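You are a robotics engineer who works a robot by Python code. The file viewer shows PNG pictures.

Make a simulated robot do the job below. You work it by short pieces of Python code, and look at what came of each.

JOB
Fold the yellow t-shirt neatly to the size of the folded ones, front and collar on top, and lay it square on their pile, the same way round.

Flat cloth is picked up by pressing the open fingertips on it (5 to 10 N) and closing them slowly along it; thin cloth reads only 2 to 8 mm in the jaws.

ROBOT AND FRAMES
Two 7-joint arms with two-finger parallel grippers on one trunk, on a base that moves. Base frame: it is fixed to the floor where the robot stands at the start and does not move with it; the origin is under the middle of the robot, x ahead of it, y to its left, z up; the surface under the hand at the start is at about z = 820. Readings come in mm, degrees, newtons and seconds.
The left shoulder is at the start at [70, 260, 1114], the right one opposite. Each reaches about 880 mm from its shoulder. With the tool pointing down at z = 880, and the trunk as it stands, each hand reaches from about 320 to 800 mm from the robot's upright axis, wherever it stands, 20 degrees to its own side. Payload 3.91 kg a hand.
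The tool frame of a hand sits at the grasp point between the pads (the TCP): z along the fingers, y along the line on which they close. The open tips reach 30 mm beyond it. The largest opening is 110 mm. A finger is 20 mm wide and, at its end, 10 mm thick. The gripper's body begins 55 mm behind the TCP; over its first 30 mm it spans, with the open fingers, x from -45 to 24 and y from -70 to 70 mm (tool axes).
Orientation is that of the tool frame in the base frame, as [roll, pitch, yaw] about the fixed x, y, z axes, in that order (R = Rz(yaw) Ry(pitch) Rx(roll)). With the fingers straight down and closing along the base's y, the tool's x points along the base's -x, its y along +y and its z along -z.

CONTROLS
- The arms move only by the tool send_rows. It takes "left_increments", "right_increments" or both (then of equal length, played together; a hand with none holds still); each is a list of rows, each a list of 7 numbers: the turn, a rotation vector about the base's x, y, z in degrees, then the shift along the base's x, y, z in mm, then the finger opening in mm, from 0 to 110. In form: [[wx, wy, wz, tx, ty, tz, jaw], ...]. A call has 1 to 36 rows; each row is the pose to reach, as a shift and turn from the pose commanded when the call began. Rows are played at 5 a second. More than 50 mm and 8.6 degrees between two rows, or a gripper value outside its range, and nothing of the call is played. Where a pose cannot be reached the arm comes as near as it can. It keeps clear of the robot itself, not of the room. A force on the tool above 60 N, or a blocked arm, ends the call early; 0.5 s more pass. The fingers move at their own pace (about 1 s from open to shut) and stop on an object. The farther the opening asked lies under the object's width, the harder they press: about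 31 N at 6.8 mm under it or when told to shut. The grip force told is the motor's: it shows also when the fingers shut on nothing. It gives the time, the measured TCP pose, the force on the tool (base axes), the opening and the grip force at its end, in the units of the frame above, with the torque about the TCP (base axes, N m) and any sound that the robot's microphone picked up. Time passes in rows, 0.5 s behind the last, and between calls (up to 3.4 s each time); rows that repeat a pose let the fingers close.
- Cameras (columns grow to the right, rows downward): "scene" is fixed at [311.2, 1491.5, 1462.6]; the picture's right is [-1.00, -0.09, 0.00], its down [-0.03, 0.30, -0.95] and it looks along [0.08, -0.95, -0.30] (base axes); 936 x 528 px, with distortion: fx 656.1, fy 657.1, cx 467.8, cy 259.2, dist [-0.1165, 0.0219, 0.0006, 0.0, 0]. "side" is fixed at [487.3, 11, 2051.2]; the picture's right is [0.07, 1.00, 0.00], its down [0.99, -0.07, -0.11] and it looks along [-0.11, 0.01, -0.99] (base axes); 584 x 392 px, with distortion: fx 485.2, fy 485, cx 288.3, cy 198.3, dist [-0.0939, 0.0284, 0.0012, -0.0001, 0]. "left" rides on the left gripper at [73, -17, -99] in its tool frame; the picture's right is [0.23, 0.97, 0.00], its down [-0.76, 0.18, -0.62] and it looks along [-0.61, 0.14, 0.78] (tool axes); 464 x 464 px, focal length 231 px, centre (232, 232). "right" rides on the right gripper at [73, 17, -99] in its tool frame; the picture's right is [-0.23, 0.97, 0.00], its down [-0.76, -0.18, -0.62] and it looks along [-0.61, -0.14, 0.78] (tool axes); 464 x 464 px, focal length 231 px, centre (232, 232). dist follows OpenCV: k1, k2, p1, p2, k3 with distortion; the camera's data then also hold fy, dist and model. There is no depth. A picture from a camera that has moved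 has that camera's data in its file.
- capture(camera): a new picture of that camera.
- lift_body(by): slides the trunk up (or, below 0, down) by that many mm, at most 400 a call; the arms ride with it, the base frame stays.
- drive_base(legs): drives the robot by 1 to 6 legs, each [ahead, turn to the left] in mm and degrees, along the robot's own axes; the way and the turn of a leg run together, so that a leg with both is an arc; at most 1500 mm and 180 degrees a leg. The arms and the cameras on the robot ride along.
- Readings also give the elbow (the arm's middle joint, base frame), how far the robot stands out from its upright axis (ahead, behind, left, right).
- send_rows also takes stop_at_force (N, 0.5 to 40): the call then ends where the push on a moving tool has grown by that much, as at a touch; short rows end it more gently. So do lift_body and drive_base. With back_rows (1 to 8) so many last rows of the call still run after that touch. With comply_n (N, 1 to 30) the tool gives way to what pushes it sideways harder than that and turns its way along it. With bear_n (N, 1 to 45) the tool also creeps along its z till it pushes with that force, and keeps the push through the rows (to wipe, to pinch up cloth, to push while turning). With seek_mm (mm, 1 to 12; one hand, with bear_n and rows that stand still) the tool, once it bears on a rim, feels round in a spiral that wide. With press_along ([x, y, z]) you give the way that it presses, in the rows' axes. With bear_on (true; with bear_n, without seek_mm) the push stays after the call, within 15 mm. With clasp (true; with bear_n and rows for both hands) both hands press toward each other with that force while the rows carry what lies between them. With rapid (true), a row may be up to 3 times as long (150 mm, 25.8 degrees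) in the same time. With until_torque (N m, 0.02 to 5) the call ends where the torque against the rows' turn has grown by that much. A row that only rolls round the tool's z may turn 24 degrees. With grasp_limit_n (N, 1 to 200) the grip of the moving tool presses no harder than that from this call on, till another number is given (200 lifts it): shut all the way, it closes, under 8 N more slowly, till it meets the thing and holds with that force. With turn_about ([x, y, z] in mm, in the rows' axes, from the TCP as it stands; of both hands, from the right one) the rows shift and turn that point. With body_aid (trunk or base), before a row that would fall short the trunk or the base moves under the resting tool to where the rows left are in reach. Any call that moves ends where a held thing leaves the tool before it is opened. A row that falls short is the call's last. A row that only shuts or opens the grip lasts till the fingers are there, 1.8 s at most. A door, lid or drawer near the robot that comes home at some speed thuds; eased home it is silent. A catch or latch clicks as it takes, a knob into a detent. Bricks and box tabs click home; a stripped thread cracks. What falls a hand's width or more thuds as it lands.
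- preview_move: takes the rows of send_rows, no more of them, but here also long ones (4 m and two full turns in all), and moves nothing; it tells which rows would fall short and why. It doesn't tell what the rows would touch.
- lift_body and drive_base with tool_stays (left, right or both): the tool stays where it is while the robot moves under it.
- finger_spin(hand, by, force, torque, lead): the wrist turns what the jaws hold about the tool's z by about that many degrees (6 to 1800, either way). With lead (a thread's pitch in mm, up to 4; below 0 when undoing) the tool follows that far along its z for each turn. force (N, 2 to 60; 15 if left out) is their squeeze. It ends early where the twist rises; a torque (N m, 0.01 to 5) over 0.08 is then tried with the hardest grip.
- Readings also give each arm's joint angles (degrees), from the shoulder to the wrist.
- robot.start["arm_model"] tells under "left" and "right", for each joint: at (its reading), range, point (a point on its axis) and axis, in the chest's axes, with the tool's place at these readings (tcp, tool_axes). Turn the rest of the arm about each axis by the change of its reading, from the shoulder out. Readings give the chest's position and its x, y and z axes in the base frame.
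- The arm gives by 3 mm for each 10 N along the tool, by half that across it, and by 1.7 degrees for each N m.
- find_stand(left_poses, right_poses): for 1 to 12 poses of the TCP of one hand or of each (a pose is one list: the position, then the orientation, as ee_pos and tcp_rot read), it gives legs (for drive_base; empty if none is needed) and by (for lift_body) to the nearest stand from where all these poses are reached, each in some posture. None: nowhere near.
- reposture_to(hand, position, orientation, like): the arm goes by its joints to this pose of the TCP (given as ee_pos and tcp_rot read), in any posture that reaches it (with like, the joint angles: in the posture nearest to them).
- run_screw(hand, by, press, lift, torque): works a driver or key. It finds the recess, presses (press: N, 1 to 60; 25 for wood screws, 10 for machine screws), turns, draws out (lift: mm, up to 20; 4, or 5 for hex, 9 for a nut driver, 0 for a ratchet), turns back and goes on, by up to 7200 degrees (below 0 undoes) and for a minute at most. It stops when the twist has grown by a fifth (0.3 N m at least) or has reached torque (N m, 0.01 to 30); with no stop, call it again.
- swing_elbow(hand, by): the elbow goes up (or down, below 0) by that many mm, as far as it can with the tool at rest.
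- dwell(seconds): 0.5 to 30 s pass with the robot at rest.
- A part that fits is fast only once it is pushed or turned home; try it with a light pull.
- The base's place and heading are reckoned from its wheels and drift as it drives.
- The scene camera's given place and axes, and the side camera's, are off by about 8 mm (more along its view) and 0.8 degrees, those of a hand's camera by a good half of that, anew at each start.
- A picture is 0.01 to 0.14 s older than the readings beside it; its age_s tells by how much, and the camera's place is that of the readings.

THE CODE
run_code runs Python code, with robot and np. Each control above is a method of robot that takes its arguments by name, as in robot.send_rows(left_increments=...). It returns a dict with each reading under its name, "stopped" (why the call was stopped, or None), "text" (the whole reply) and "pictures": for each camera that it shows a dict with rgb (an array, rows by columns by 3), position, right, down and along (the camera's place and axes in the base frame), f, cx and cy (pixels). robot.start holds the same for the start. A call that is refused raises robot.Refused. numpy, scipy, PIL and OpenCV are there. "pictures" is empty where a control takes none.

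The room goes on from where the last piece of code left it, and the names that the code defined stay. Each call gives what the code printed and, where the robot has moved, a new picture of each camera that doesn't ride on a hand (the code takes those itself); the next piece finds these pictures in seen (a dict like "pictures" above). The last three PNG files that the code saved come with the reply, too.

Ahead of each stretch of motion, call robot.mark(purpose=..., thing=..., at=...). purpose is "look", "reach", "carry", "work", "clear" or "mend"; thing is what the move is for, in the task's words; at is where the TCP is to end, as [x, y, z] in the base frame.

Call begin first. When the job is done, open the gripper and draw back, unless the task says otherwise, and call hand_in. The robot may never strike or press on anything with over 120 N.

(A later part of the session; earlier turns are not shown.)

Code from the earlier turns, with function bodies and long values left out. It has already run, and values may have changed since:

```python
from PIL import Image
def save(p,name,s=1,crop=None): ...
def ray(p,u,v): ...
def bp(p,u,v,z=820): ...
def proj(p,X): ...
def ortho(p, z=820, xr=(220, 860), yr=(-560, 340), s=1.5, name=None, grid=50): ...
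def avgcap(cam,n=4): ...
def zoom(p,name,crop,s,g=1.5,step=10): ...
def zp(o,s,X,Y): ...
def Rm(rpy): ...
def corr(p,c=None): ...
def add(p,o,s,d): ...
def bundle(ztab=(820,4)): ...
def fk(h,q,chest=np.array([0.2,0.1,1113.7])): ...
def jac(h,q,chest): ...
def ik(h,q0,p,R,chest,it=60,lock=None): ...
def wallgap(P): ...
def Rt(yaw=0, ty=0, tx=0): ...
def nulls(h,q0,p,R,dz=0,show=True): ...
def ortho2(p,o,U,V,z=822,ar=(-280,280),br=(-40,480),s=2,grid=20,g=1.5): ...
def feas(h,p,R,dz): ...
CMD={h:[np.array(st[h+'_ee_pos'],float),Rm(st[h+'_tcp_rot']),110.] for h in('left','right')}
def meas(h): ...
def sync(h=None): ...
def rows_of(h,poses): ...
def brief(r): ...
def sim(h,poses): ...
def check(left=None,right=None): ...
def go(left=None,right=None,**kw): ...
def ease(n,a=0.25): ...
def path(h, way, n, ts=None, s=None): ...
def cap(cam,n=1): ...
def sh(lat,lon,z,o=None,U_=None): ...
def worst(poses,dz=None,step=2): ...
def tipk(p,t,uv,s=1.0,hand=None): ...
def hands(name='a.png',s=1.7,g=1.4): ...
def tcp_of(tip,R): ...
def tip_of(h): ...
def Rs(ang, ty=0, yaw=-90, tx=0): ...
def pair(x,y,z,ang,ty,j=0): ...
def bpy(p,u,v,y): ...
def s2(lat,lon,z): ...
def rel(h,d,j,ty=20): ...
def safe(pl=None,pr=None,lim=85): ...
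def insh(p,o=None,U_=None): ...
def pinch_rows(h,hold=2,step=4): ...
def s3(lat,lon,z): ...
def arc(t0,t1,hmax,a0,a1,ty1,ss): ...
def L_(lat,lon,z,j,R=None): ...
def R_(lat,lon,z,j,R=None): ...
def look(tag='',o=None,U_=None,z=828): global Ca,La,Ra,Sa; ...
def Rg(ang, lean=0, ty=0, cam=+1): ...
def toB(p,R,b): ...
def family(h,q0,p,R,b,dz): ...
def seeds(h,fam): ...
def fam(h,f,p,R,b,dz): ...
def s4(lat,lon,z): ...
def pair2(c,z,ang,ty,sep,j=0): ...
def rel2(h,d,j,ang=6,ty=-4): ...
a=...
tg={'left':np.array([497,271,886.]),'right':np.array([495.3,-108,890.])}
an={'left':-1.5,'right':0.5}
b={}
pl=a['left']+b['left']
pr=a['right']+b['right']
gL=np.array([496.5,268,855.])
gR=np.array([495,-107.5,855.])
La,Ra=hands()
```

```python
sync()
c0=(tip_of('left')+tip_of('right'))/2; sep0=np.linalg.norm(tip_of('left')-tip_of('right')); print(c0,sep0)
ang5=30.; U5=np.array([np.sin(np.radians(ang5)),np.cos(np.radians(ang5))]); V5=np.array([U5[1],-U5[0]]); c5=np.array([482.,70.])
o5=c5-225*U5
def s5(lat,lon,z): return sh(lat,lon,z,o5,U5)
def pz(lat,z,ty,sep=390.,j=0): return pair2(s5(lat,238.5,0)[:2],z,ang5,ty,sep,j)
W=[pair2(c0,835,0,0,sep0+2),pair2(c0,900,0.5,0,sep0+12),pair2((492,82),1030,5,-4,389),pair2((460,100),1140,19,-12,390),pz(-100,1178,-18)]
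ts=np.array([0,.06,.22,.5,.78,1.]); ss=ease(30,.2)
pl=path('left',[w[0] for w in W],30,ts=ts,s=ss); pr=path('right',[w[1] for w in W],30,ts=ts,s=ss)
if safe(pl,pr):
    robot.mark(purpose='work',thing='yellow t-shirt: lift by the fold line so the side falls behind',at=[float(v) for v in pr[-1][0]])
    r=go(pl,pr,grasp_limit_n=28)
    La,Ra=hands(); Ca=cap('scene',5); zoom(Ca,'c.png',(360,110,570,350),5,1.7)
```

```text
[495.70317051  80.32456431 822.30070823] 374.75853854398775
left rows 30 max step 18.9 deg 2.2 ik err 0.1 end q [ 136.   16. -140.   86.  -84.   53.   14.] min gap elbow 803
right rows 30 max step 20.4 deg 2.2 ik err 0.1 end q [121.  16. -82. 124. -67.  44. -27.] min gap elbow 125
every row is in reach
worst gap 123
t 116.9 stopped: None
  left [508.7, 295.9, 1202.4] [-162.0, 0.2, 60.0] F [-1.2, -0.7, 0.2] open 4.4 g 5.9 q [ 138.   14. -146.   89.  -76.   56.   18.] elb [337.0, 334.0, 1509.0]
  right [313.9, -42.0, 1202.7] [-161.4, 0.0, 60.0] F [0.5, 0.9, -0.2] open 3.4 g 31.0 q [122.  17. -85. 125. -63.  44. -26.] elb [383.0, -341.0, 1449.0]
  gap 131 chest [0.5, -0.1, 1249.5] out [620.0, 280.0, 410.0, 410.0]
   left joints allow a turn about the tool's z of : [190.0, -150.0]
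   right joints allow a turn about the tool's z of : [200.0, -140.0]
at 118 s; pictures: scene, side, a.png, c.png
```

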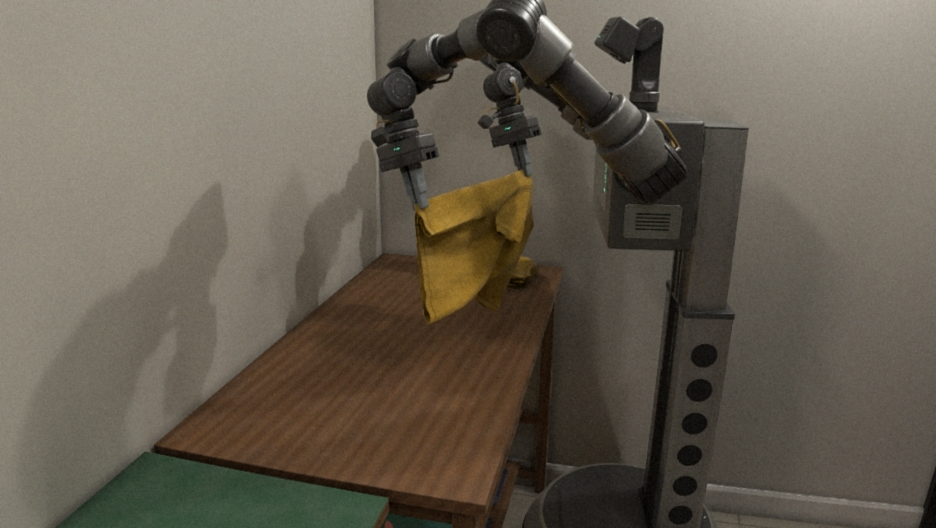

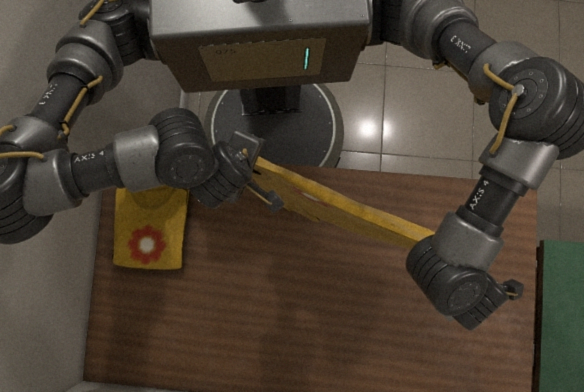

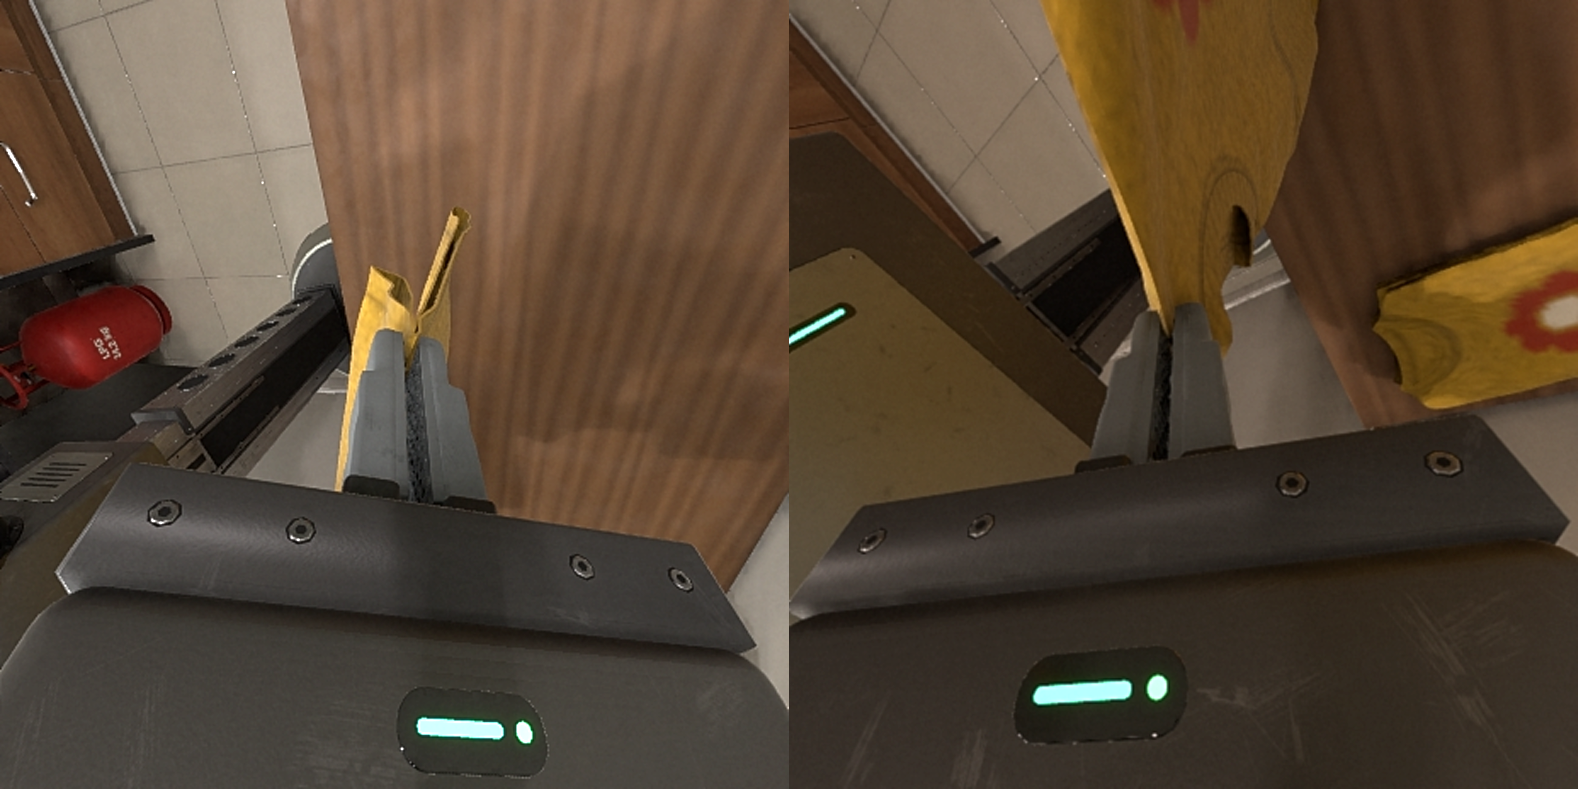

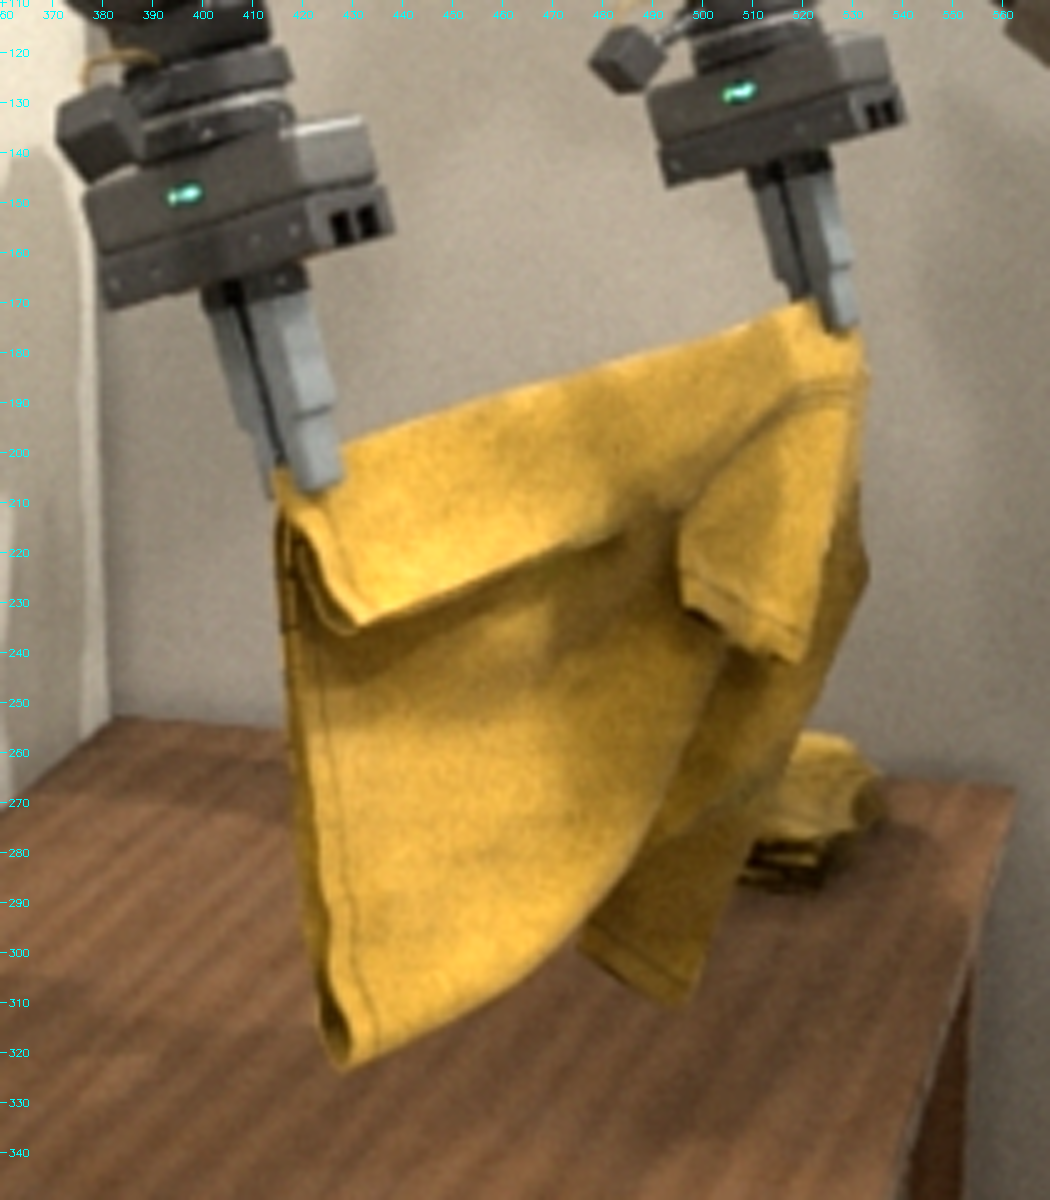

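```python
def bpl(p,u,v,lon):
    r=ray(p,u,v); n=np.r_[U5,0]; t=(lon-(p['position']-np.r_[o5,0])@n)/(r@n); return insh(p['position']+t*r,o5,U5)
cC=corr(Ca)
for nm,uv,lon in (('tip1',(496.5,310.5),118),('tip1',(496.5,310.5),130),('low1',(475,298),205),('hemcorner',(428,322.5),448),('tip2',(519,242),113),('low2',(495,229),204),('flap2hem',(430,235),448),('tipL',(418,210),433),('tipR',(526,177),44)):
    print(nm,bpl(cC,*uv,lon))
print(insh(meas('left')[0]+30*meas('left')[1][:,2],o5,U5),insh(meas('right')[0]+30*meas('right')[1][:,2],o5,U5))
Sa=cap('side',5); zoom(Sa,'a.png',(230,130,450,270),6,1.9)
```

```text
tip1 [-70.1 118.  849.7]
tip1 [-77.7 130.  855.6]
low1 [-65.9 205.  909.1]
hemcorner [-120.9  448.   948.1]
tip2 [-124.8  113.  1031.3]
low2 [-116.6  204.  1081.4]
flap2hem [-129.3  448.  1126.6]
tipL [ -89.3  433.  1165.6]
tipR [ -98.7   44.  1169.2]
[ -99.1  433.9 1173.9] [ -99.1   44.  1174.3]
at 118 s; pictures: a.png
```

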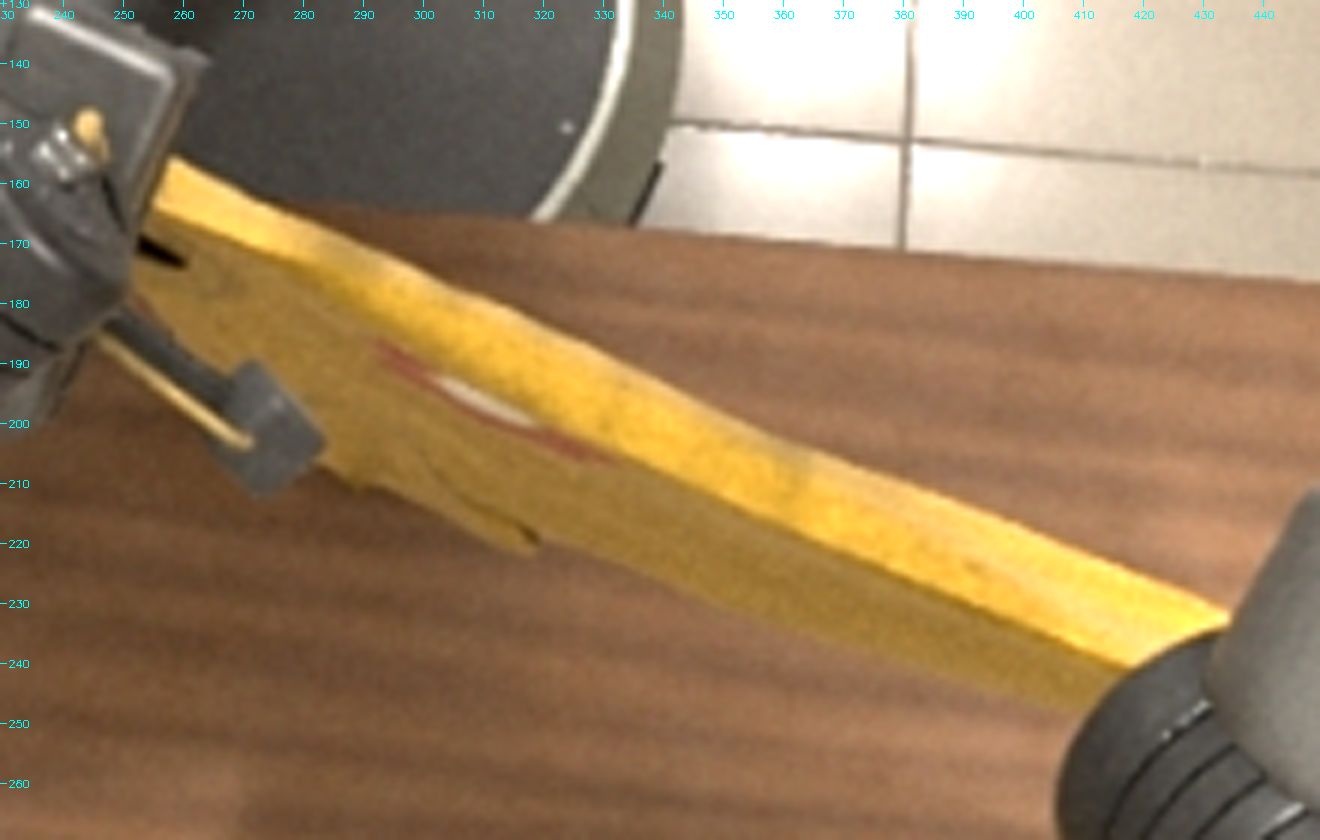

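```python
W=[pz(-90,1153,-16),pz(-50,1131,-11),pz(15,1079,-2),pz(75,1022,6),pz(120,982,12)]
pl=path('left',[w[0] for w in W],22); pr=path('right',[w[1] for w in W],22)
def map5(name='b.png',z=826,ar=(-140,200),n=6):
    global Sa
    Sa=cap('side',n); Image.fromarray(ortho2(corr(Sa),o5,U5,V5,z=z,ar=ar,br=(-30,480),s=2.8,grid=20,g=1.8)).save(name)
if safe(pl,pr):
    robot.mark(purpose='work',thing='yellow t-shirt: lay the far side and sleeve down up to its fold line',at=[float(v) for v in pr[-1][0]])
    r=go(pl,pr)
    La,Ra=hands(); map5(z=823); Ca=cap('scene',5); zoom(Ca,'c.png',(310,190,550,380),5,1.7)
```

```text
left rows 22 max step 17.2 deg 1.8 ik err 0.1 end q [ 109.   13. -134.   70.  -47.   24.   33.] min gap elbow 794
right rows 22 max step 17.2 deg 1.8 ik err 0.1 end q [ 109.   15. -113.  115.  -73.   -0.  -53.] min gap elbow 132
every row is in reach
worst gap 128
t 123.1 stopped: None
  left [685.4, 194.1, 1007.3] [167.9, 0.3, 60.1] F [-1.1, -0.5, 0.2] open 4.2 g 5.6 q [ 105.   16. -125.   67.  -55.   20.   27.] elb [433.0, 337.0, 1331.0]
  right [490.4, -144.7, 1007.7] [168.5, -0.1, 59.7] F [0.3, 0.6, -0.3] open 3.4 g 31.1 q [ 111.   15. -117.  115.  -70.    1.  -52.] elb [423.0, -329.0, 1370.0]
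  gap 148 chest [0.2, -0.1, 1249.6] out [740.0, 280.0, 420.0, 400.0]
   left joints allow a turn about the tool's z of : [210.0, -160.0]
   right joints allow a turn about the tool's z of : [220.0, -120.0]
at 124 s; pictures: scene, side, a.png, b.png, c.png
```

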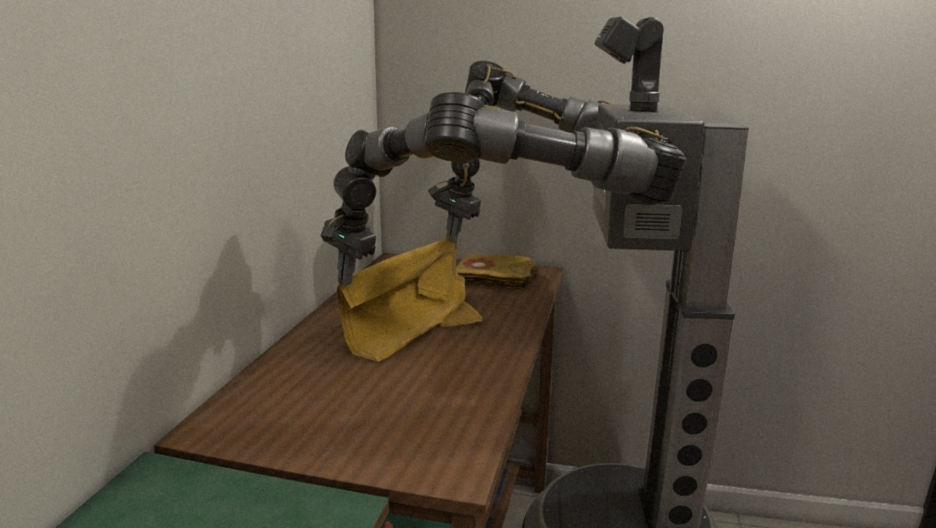

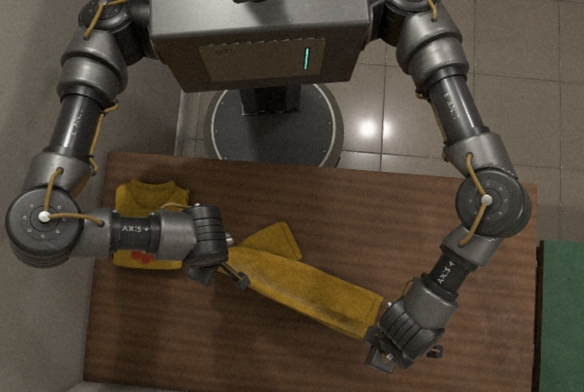

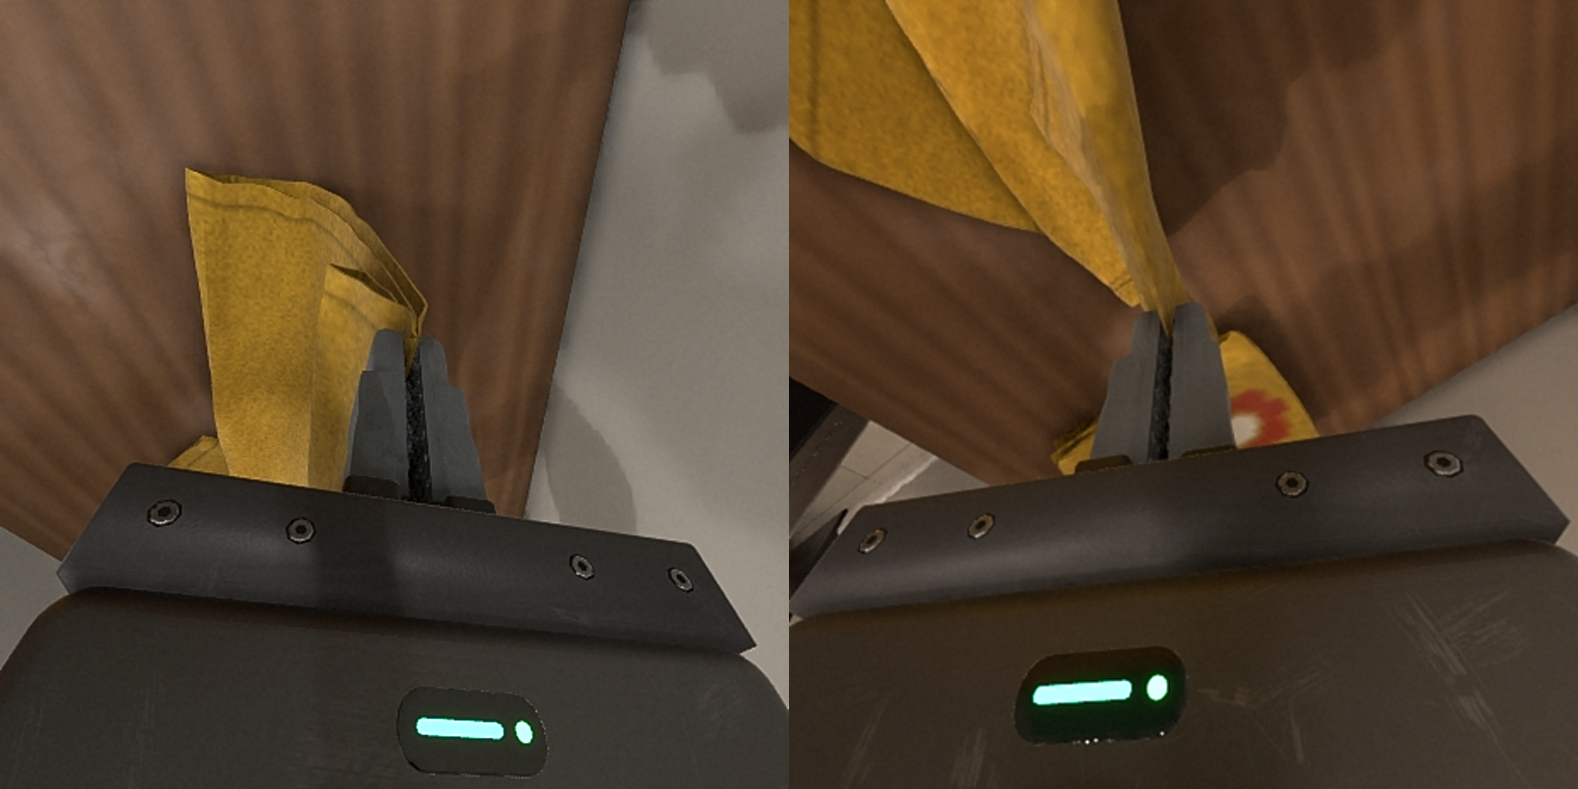

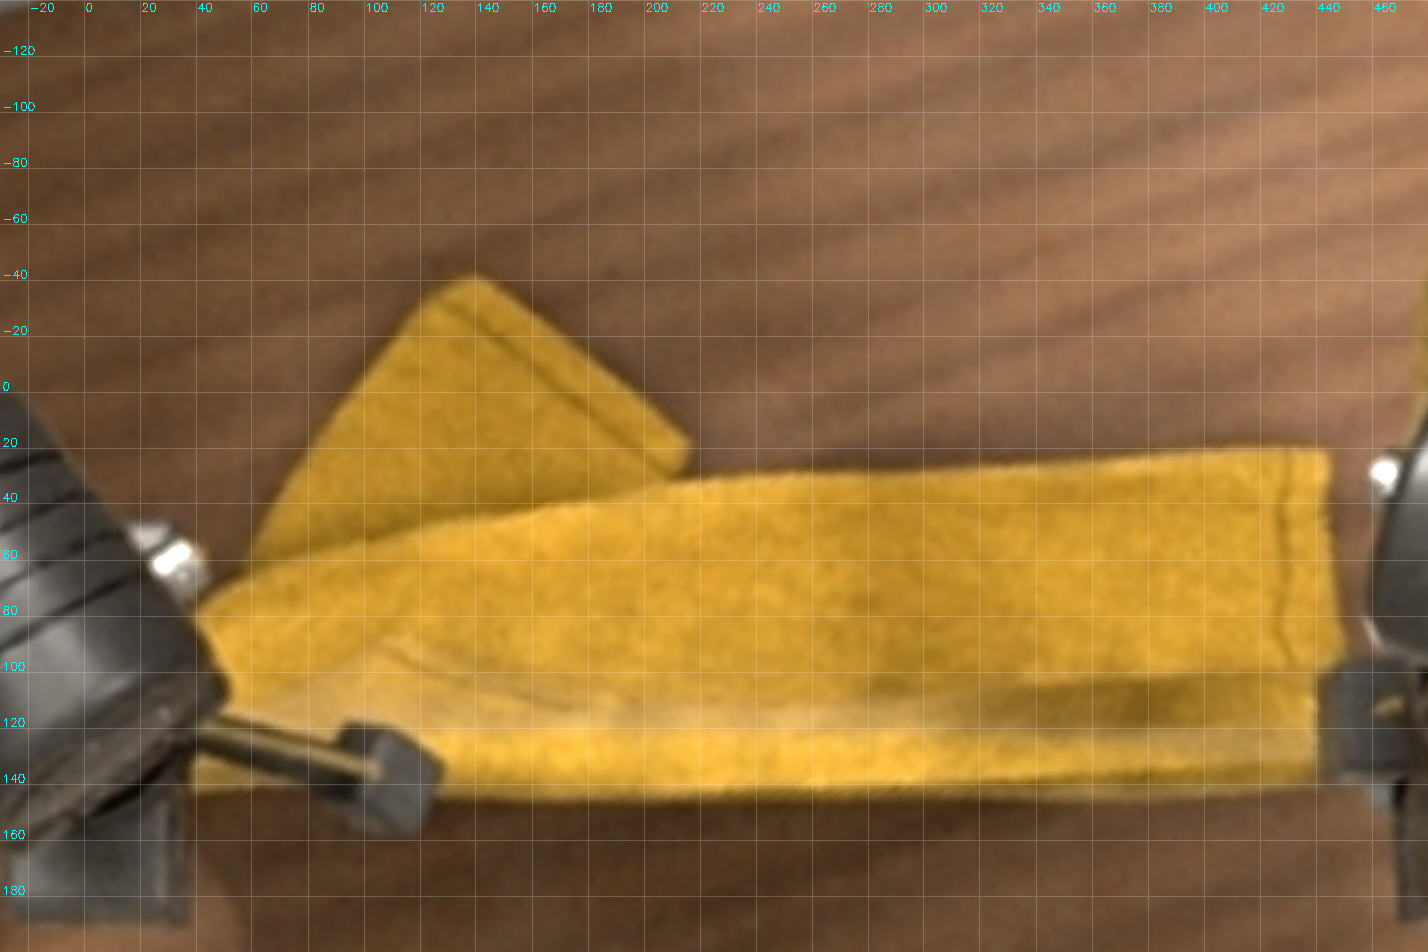

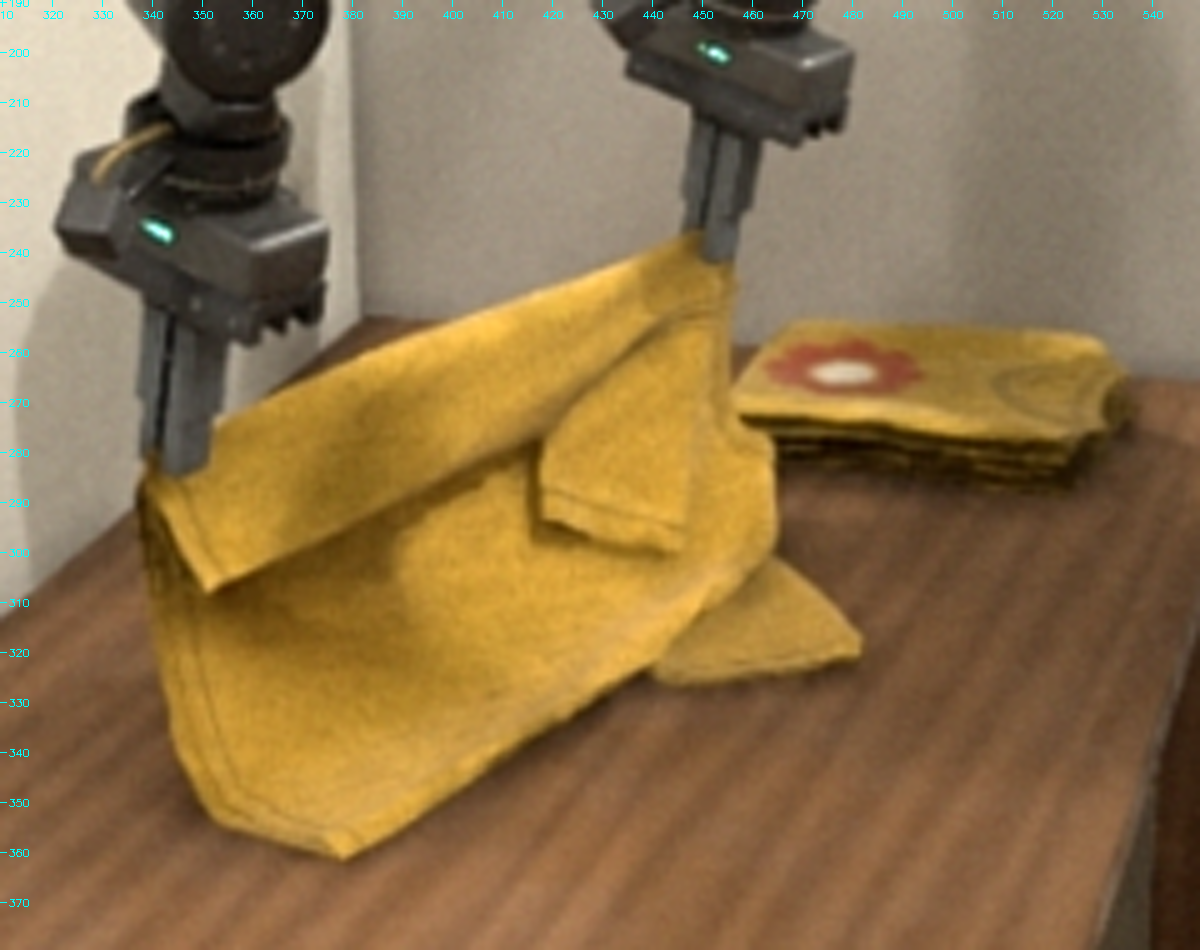

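```python
def pq(latL,latR,z,ty,sep=390.,j=0,dl=0):
    a=ang5+np.degrees(np.arcsin((latL-latR)/sep))
    return pair2(s5((latL+latR)/2,238.5+dl,0)[:2],z,a,ty,sep,j)
W=[pq(128,134,1008,15),pq(145,165,1022,19),pq(168,196,1010,23),pq(182,210,990,25)]
pl=path('left',[w[0] for w in W],14); pr=path('right',[w[1] for w in W],14)
if safe(pl,pr):
    robot.mark(purpose='work',thing='yellow t-shirt: draw the far sleeve out flat',at=[float(v) for v in pr[-1][0]])
    r=go(pl,pr)
    La,Ra=hands(); map5(z=823,ar=(-80,260)); Ca=cap('scene',5); zoom(Ca,'c.png',(290,190,530,380),5,1.7)
```

```text
left rows 14 max step 9.4 deg 1.9 ik err 0.1 end q [ 103.   16. -121.   66.  -47.   11.   32.] min gap elbow 809
right rows 14 max step 11.0 deg 1.4 ik err 0.1 end q [ 112.   15. -122.  109.  -70.  -10.  -64.] min gap elbow 139
every row is in reach
worst gap 122
t 126.8 stopped: None
  left [732.2, 164.7, 1012.9] [154.9, -0.1, 64.1] F [-0.5, -1.1, -0.1] open 4.2 g 5.9 q [ 102.   16. -120.   66.  -47.   10.   31.] elb [436.0, 338.0, 1313.0]
  right [562.5, -186.5, 1013.0] [155.4, -0.1, 63.9] F [0.1, 0.6, -0.4] open 3.4 g 31.0 q [ 112.   16. -123.  109.  -69.  -10.  -64.] elb [421.0, -336.0, 1372.0]
  gap 141 chest [0.2, -0.1, 1249.0] out [770.0, 280.0, 420.0, 410.0]
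   left joints allow a turn about the tool's z of : [220.0, -170.0]
   right joints allow a turn about the tool's z of : [230.0, -110.0]
at 127 s; pictures: scene, side, a.png, b.png, c.png
```

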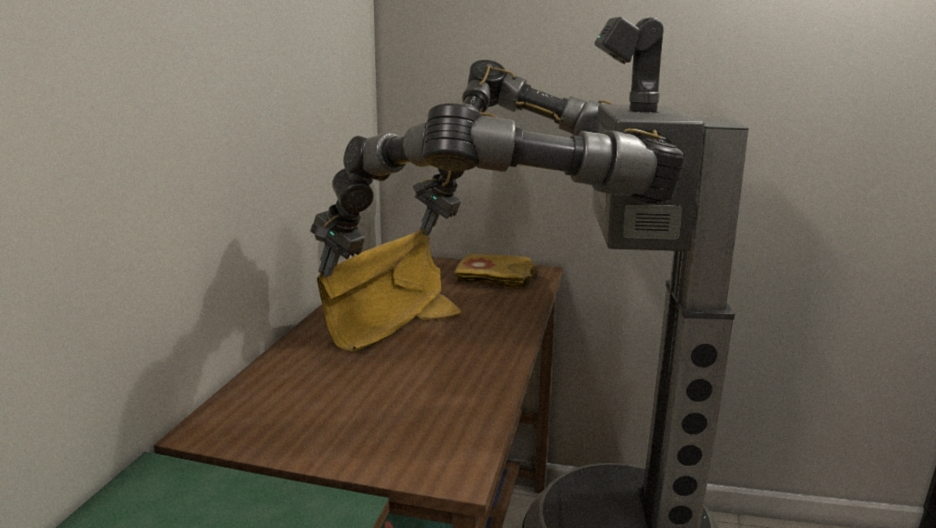

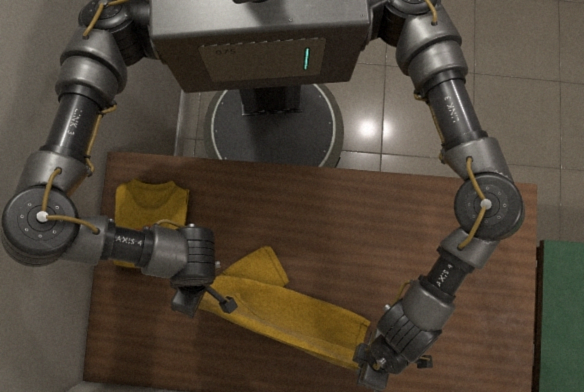

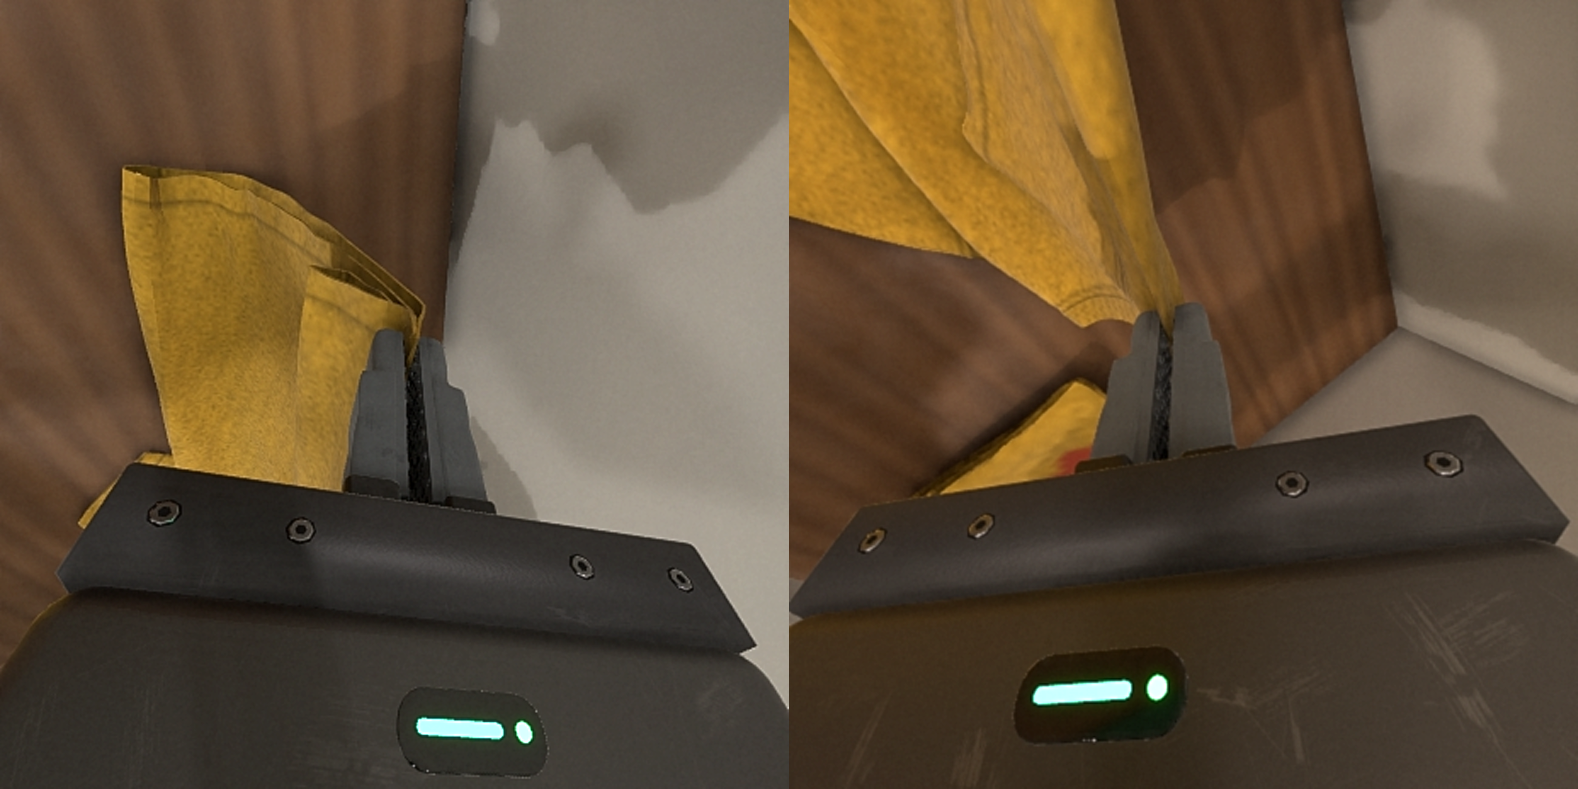

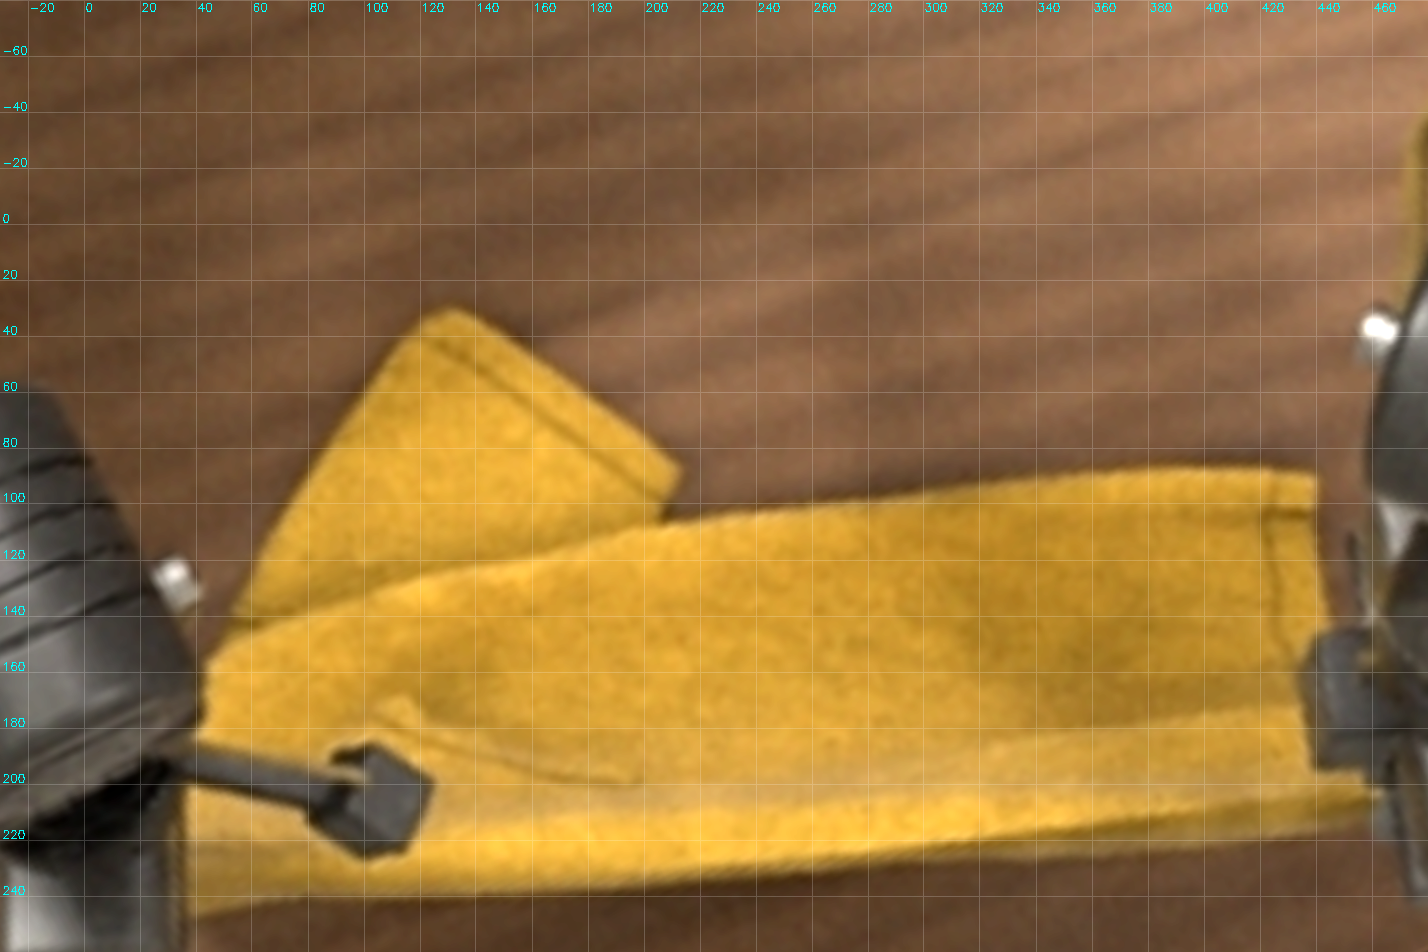

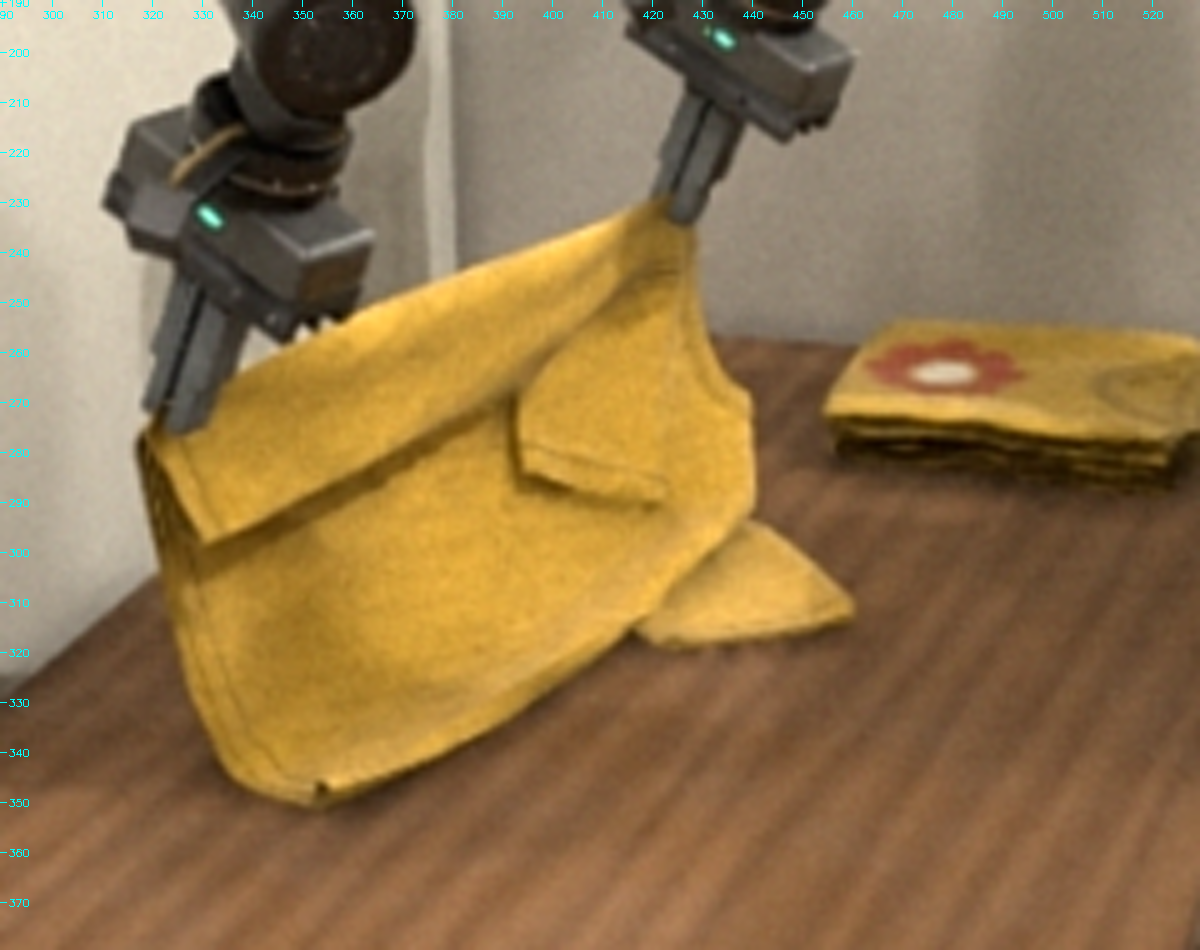

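```python
def tri(obsl):
    A=np.zeros((3,3)); b=np.zeros(3)
    for p,uv in obsl:
        r=ray(p,*uv); M=np.eye(3)-np.outer(r,r); A+=M; b+=M@p['position']
    x=np.linalg.solve(A,b); return x,[round(float(np.linalg.norm(np.cross(x-p['position'],ray(p,*uv)))),1) for p,uv in obsl]
Ra=cap('right',4); Ca=cap('scene',8)
zoom(Ra,'a.png',(0,0,260,230),5,1.9); zoom(Ca,'b.png',(385,220,475,330),10,1.9)
x,e=tri([(corr(Ra),(174,192)),(corr(Ca),(440,268.5))]); print(insh(x,o5,U5),e)
```

```text
[188.1   6.4 874.8] [0.8, 0.8]
at 127 s; pictures: a.png, b.png
```

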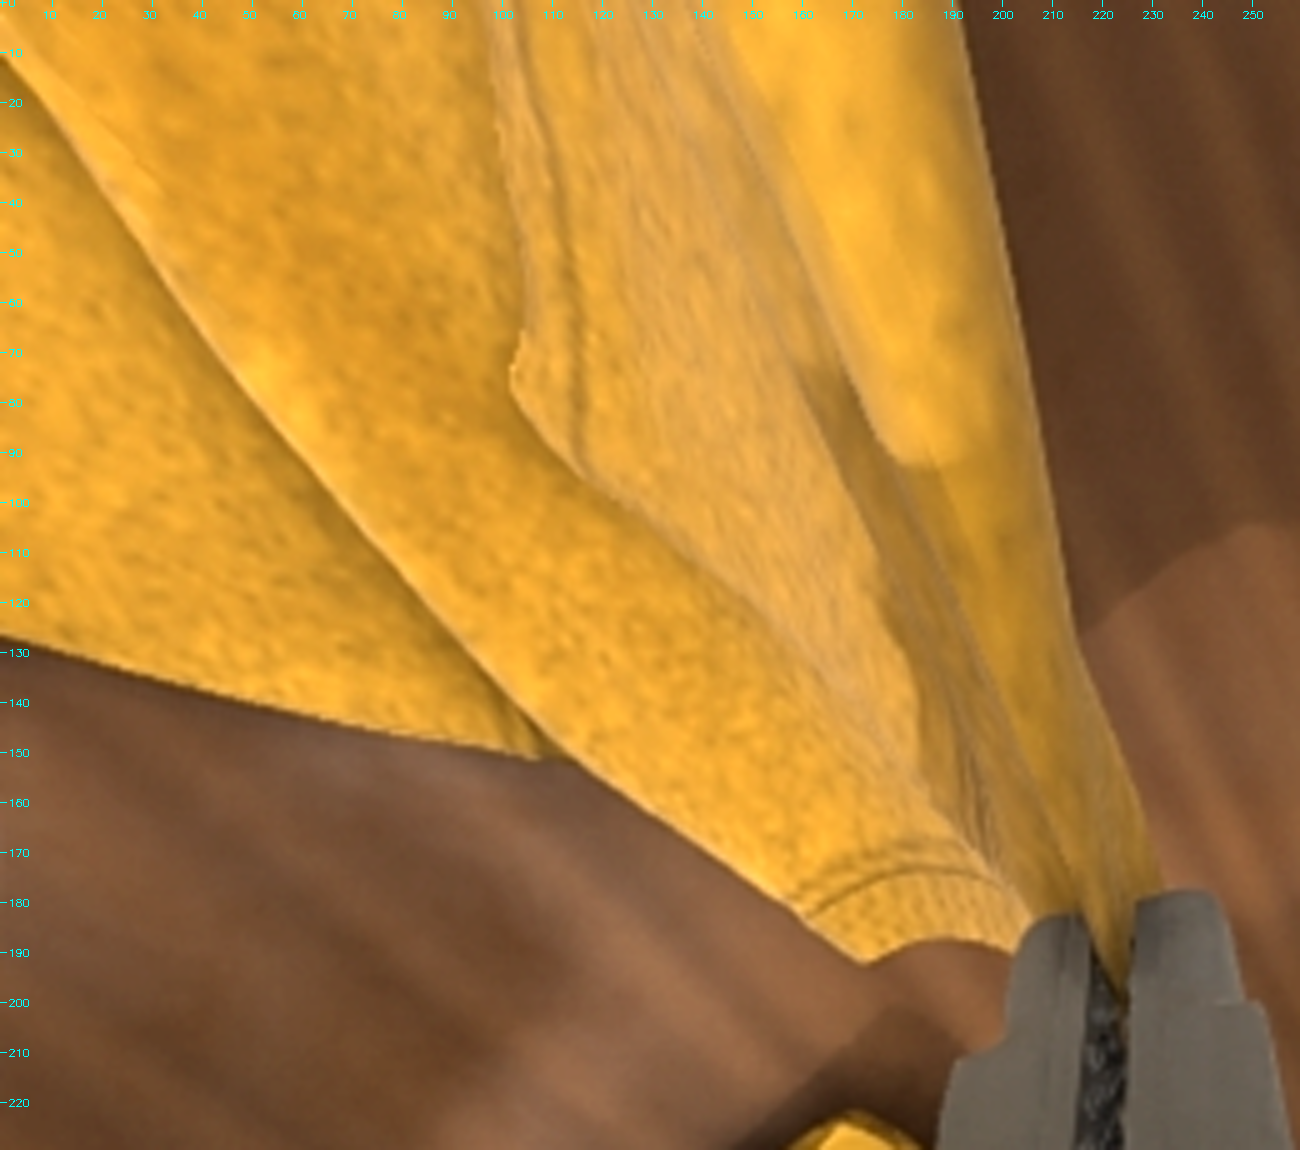

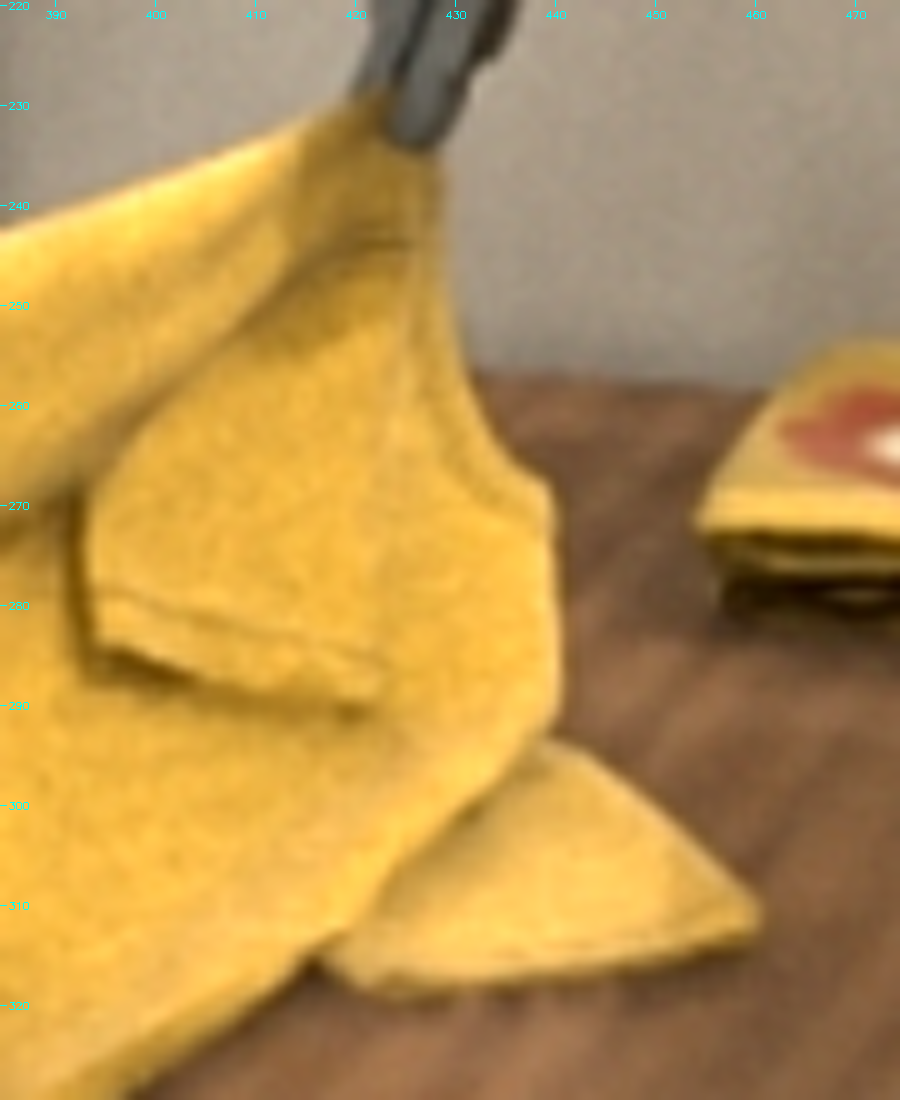

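```python
def pd(d,h,ty,j=0,sep=390.): return pq(160-d,186.5-d,820+h,ty,sep,j)
W=[pd(-24,152,24),pd(-4,141,22),pd(35,121,20),pd(85,83,20),pd(128,42,21),pd(154,14,22)]
ts=np.array([0,.09,.19,.37,.62,.85,1.]); ss=ease(28,.15)
pl=path('left',[w[0] for w in W],28,ts=ts,s=ss); pr=path('right',[w[1] for w in W],28,ts=ts,s=ss)
if safe(pl,pr):
    robot.mark(purpose='work',thing='yellow t-shirt: fold the body over the far side, front up',at=[float(v) for v in pr[-1][0]])
    r=go(pl,pr)
    La,Ra=hands(); map5(z=830,ar=(-60,240)); Ca=cap('scene',5); zoom(Ca,'c.png',(310,220,530,380),6,1.7)
```

```text
left rows 28 max step 10.6 deg 0.8 ik err 0.1 end q [  92.   36. -125.   98.  -37.  -15.   31.] min gap elbow 801
right rows 28 max step 10.6 deg 0.8 ik err 0.1 end q [  93.   -6. -128.  119.  -74.  -26.  -28.] min gap elbow 142
every row is in reach
worst gap 119
t 133.2 stopped: None
  left [581.2, 252.7, 858.4] [158.1, 0.5, 63.9] F [-0.6, -1.0, 0.3] open 4.2 g 5.5 q [  90.   37. -122.   97.  -38.  -15.   30.] elb [389.0, 466.0, 1234.0]
  right [410.2, -98.4, 858.1] [158.5, -0.2, 63.7] F [0.8, 0.3, 1.9] open 3.4 g 31.3 q [  92.   -5. -128.  118.  -74.  -27.  -29.] elb [445.0, -202.0, 1243.0]
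  gap 277 chest [0.2, -0.1, 1250.4] out [620.0, 280.0, 550.0, 320.0]
   left joints allow a turn about the tool's z of : [210.0, -150.0]
   right joints allow a turn about the tool's z of : [200.0, -140.0]
at 133 s; pictures: scene, side, a.png, b.png, c.png
```

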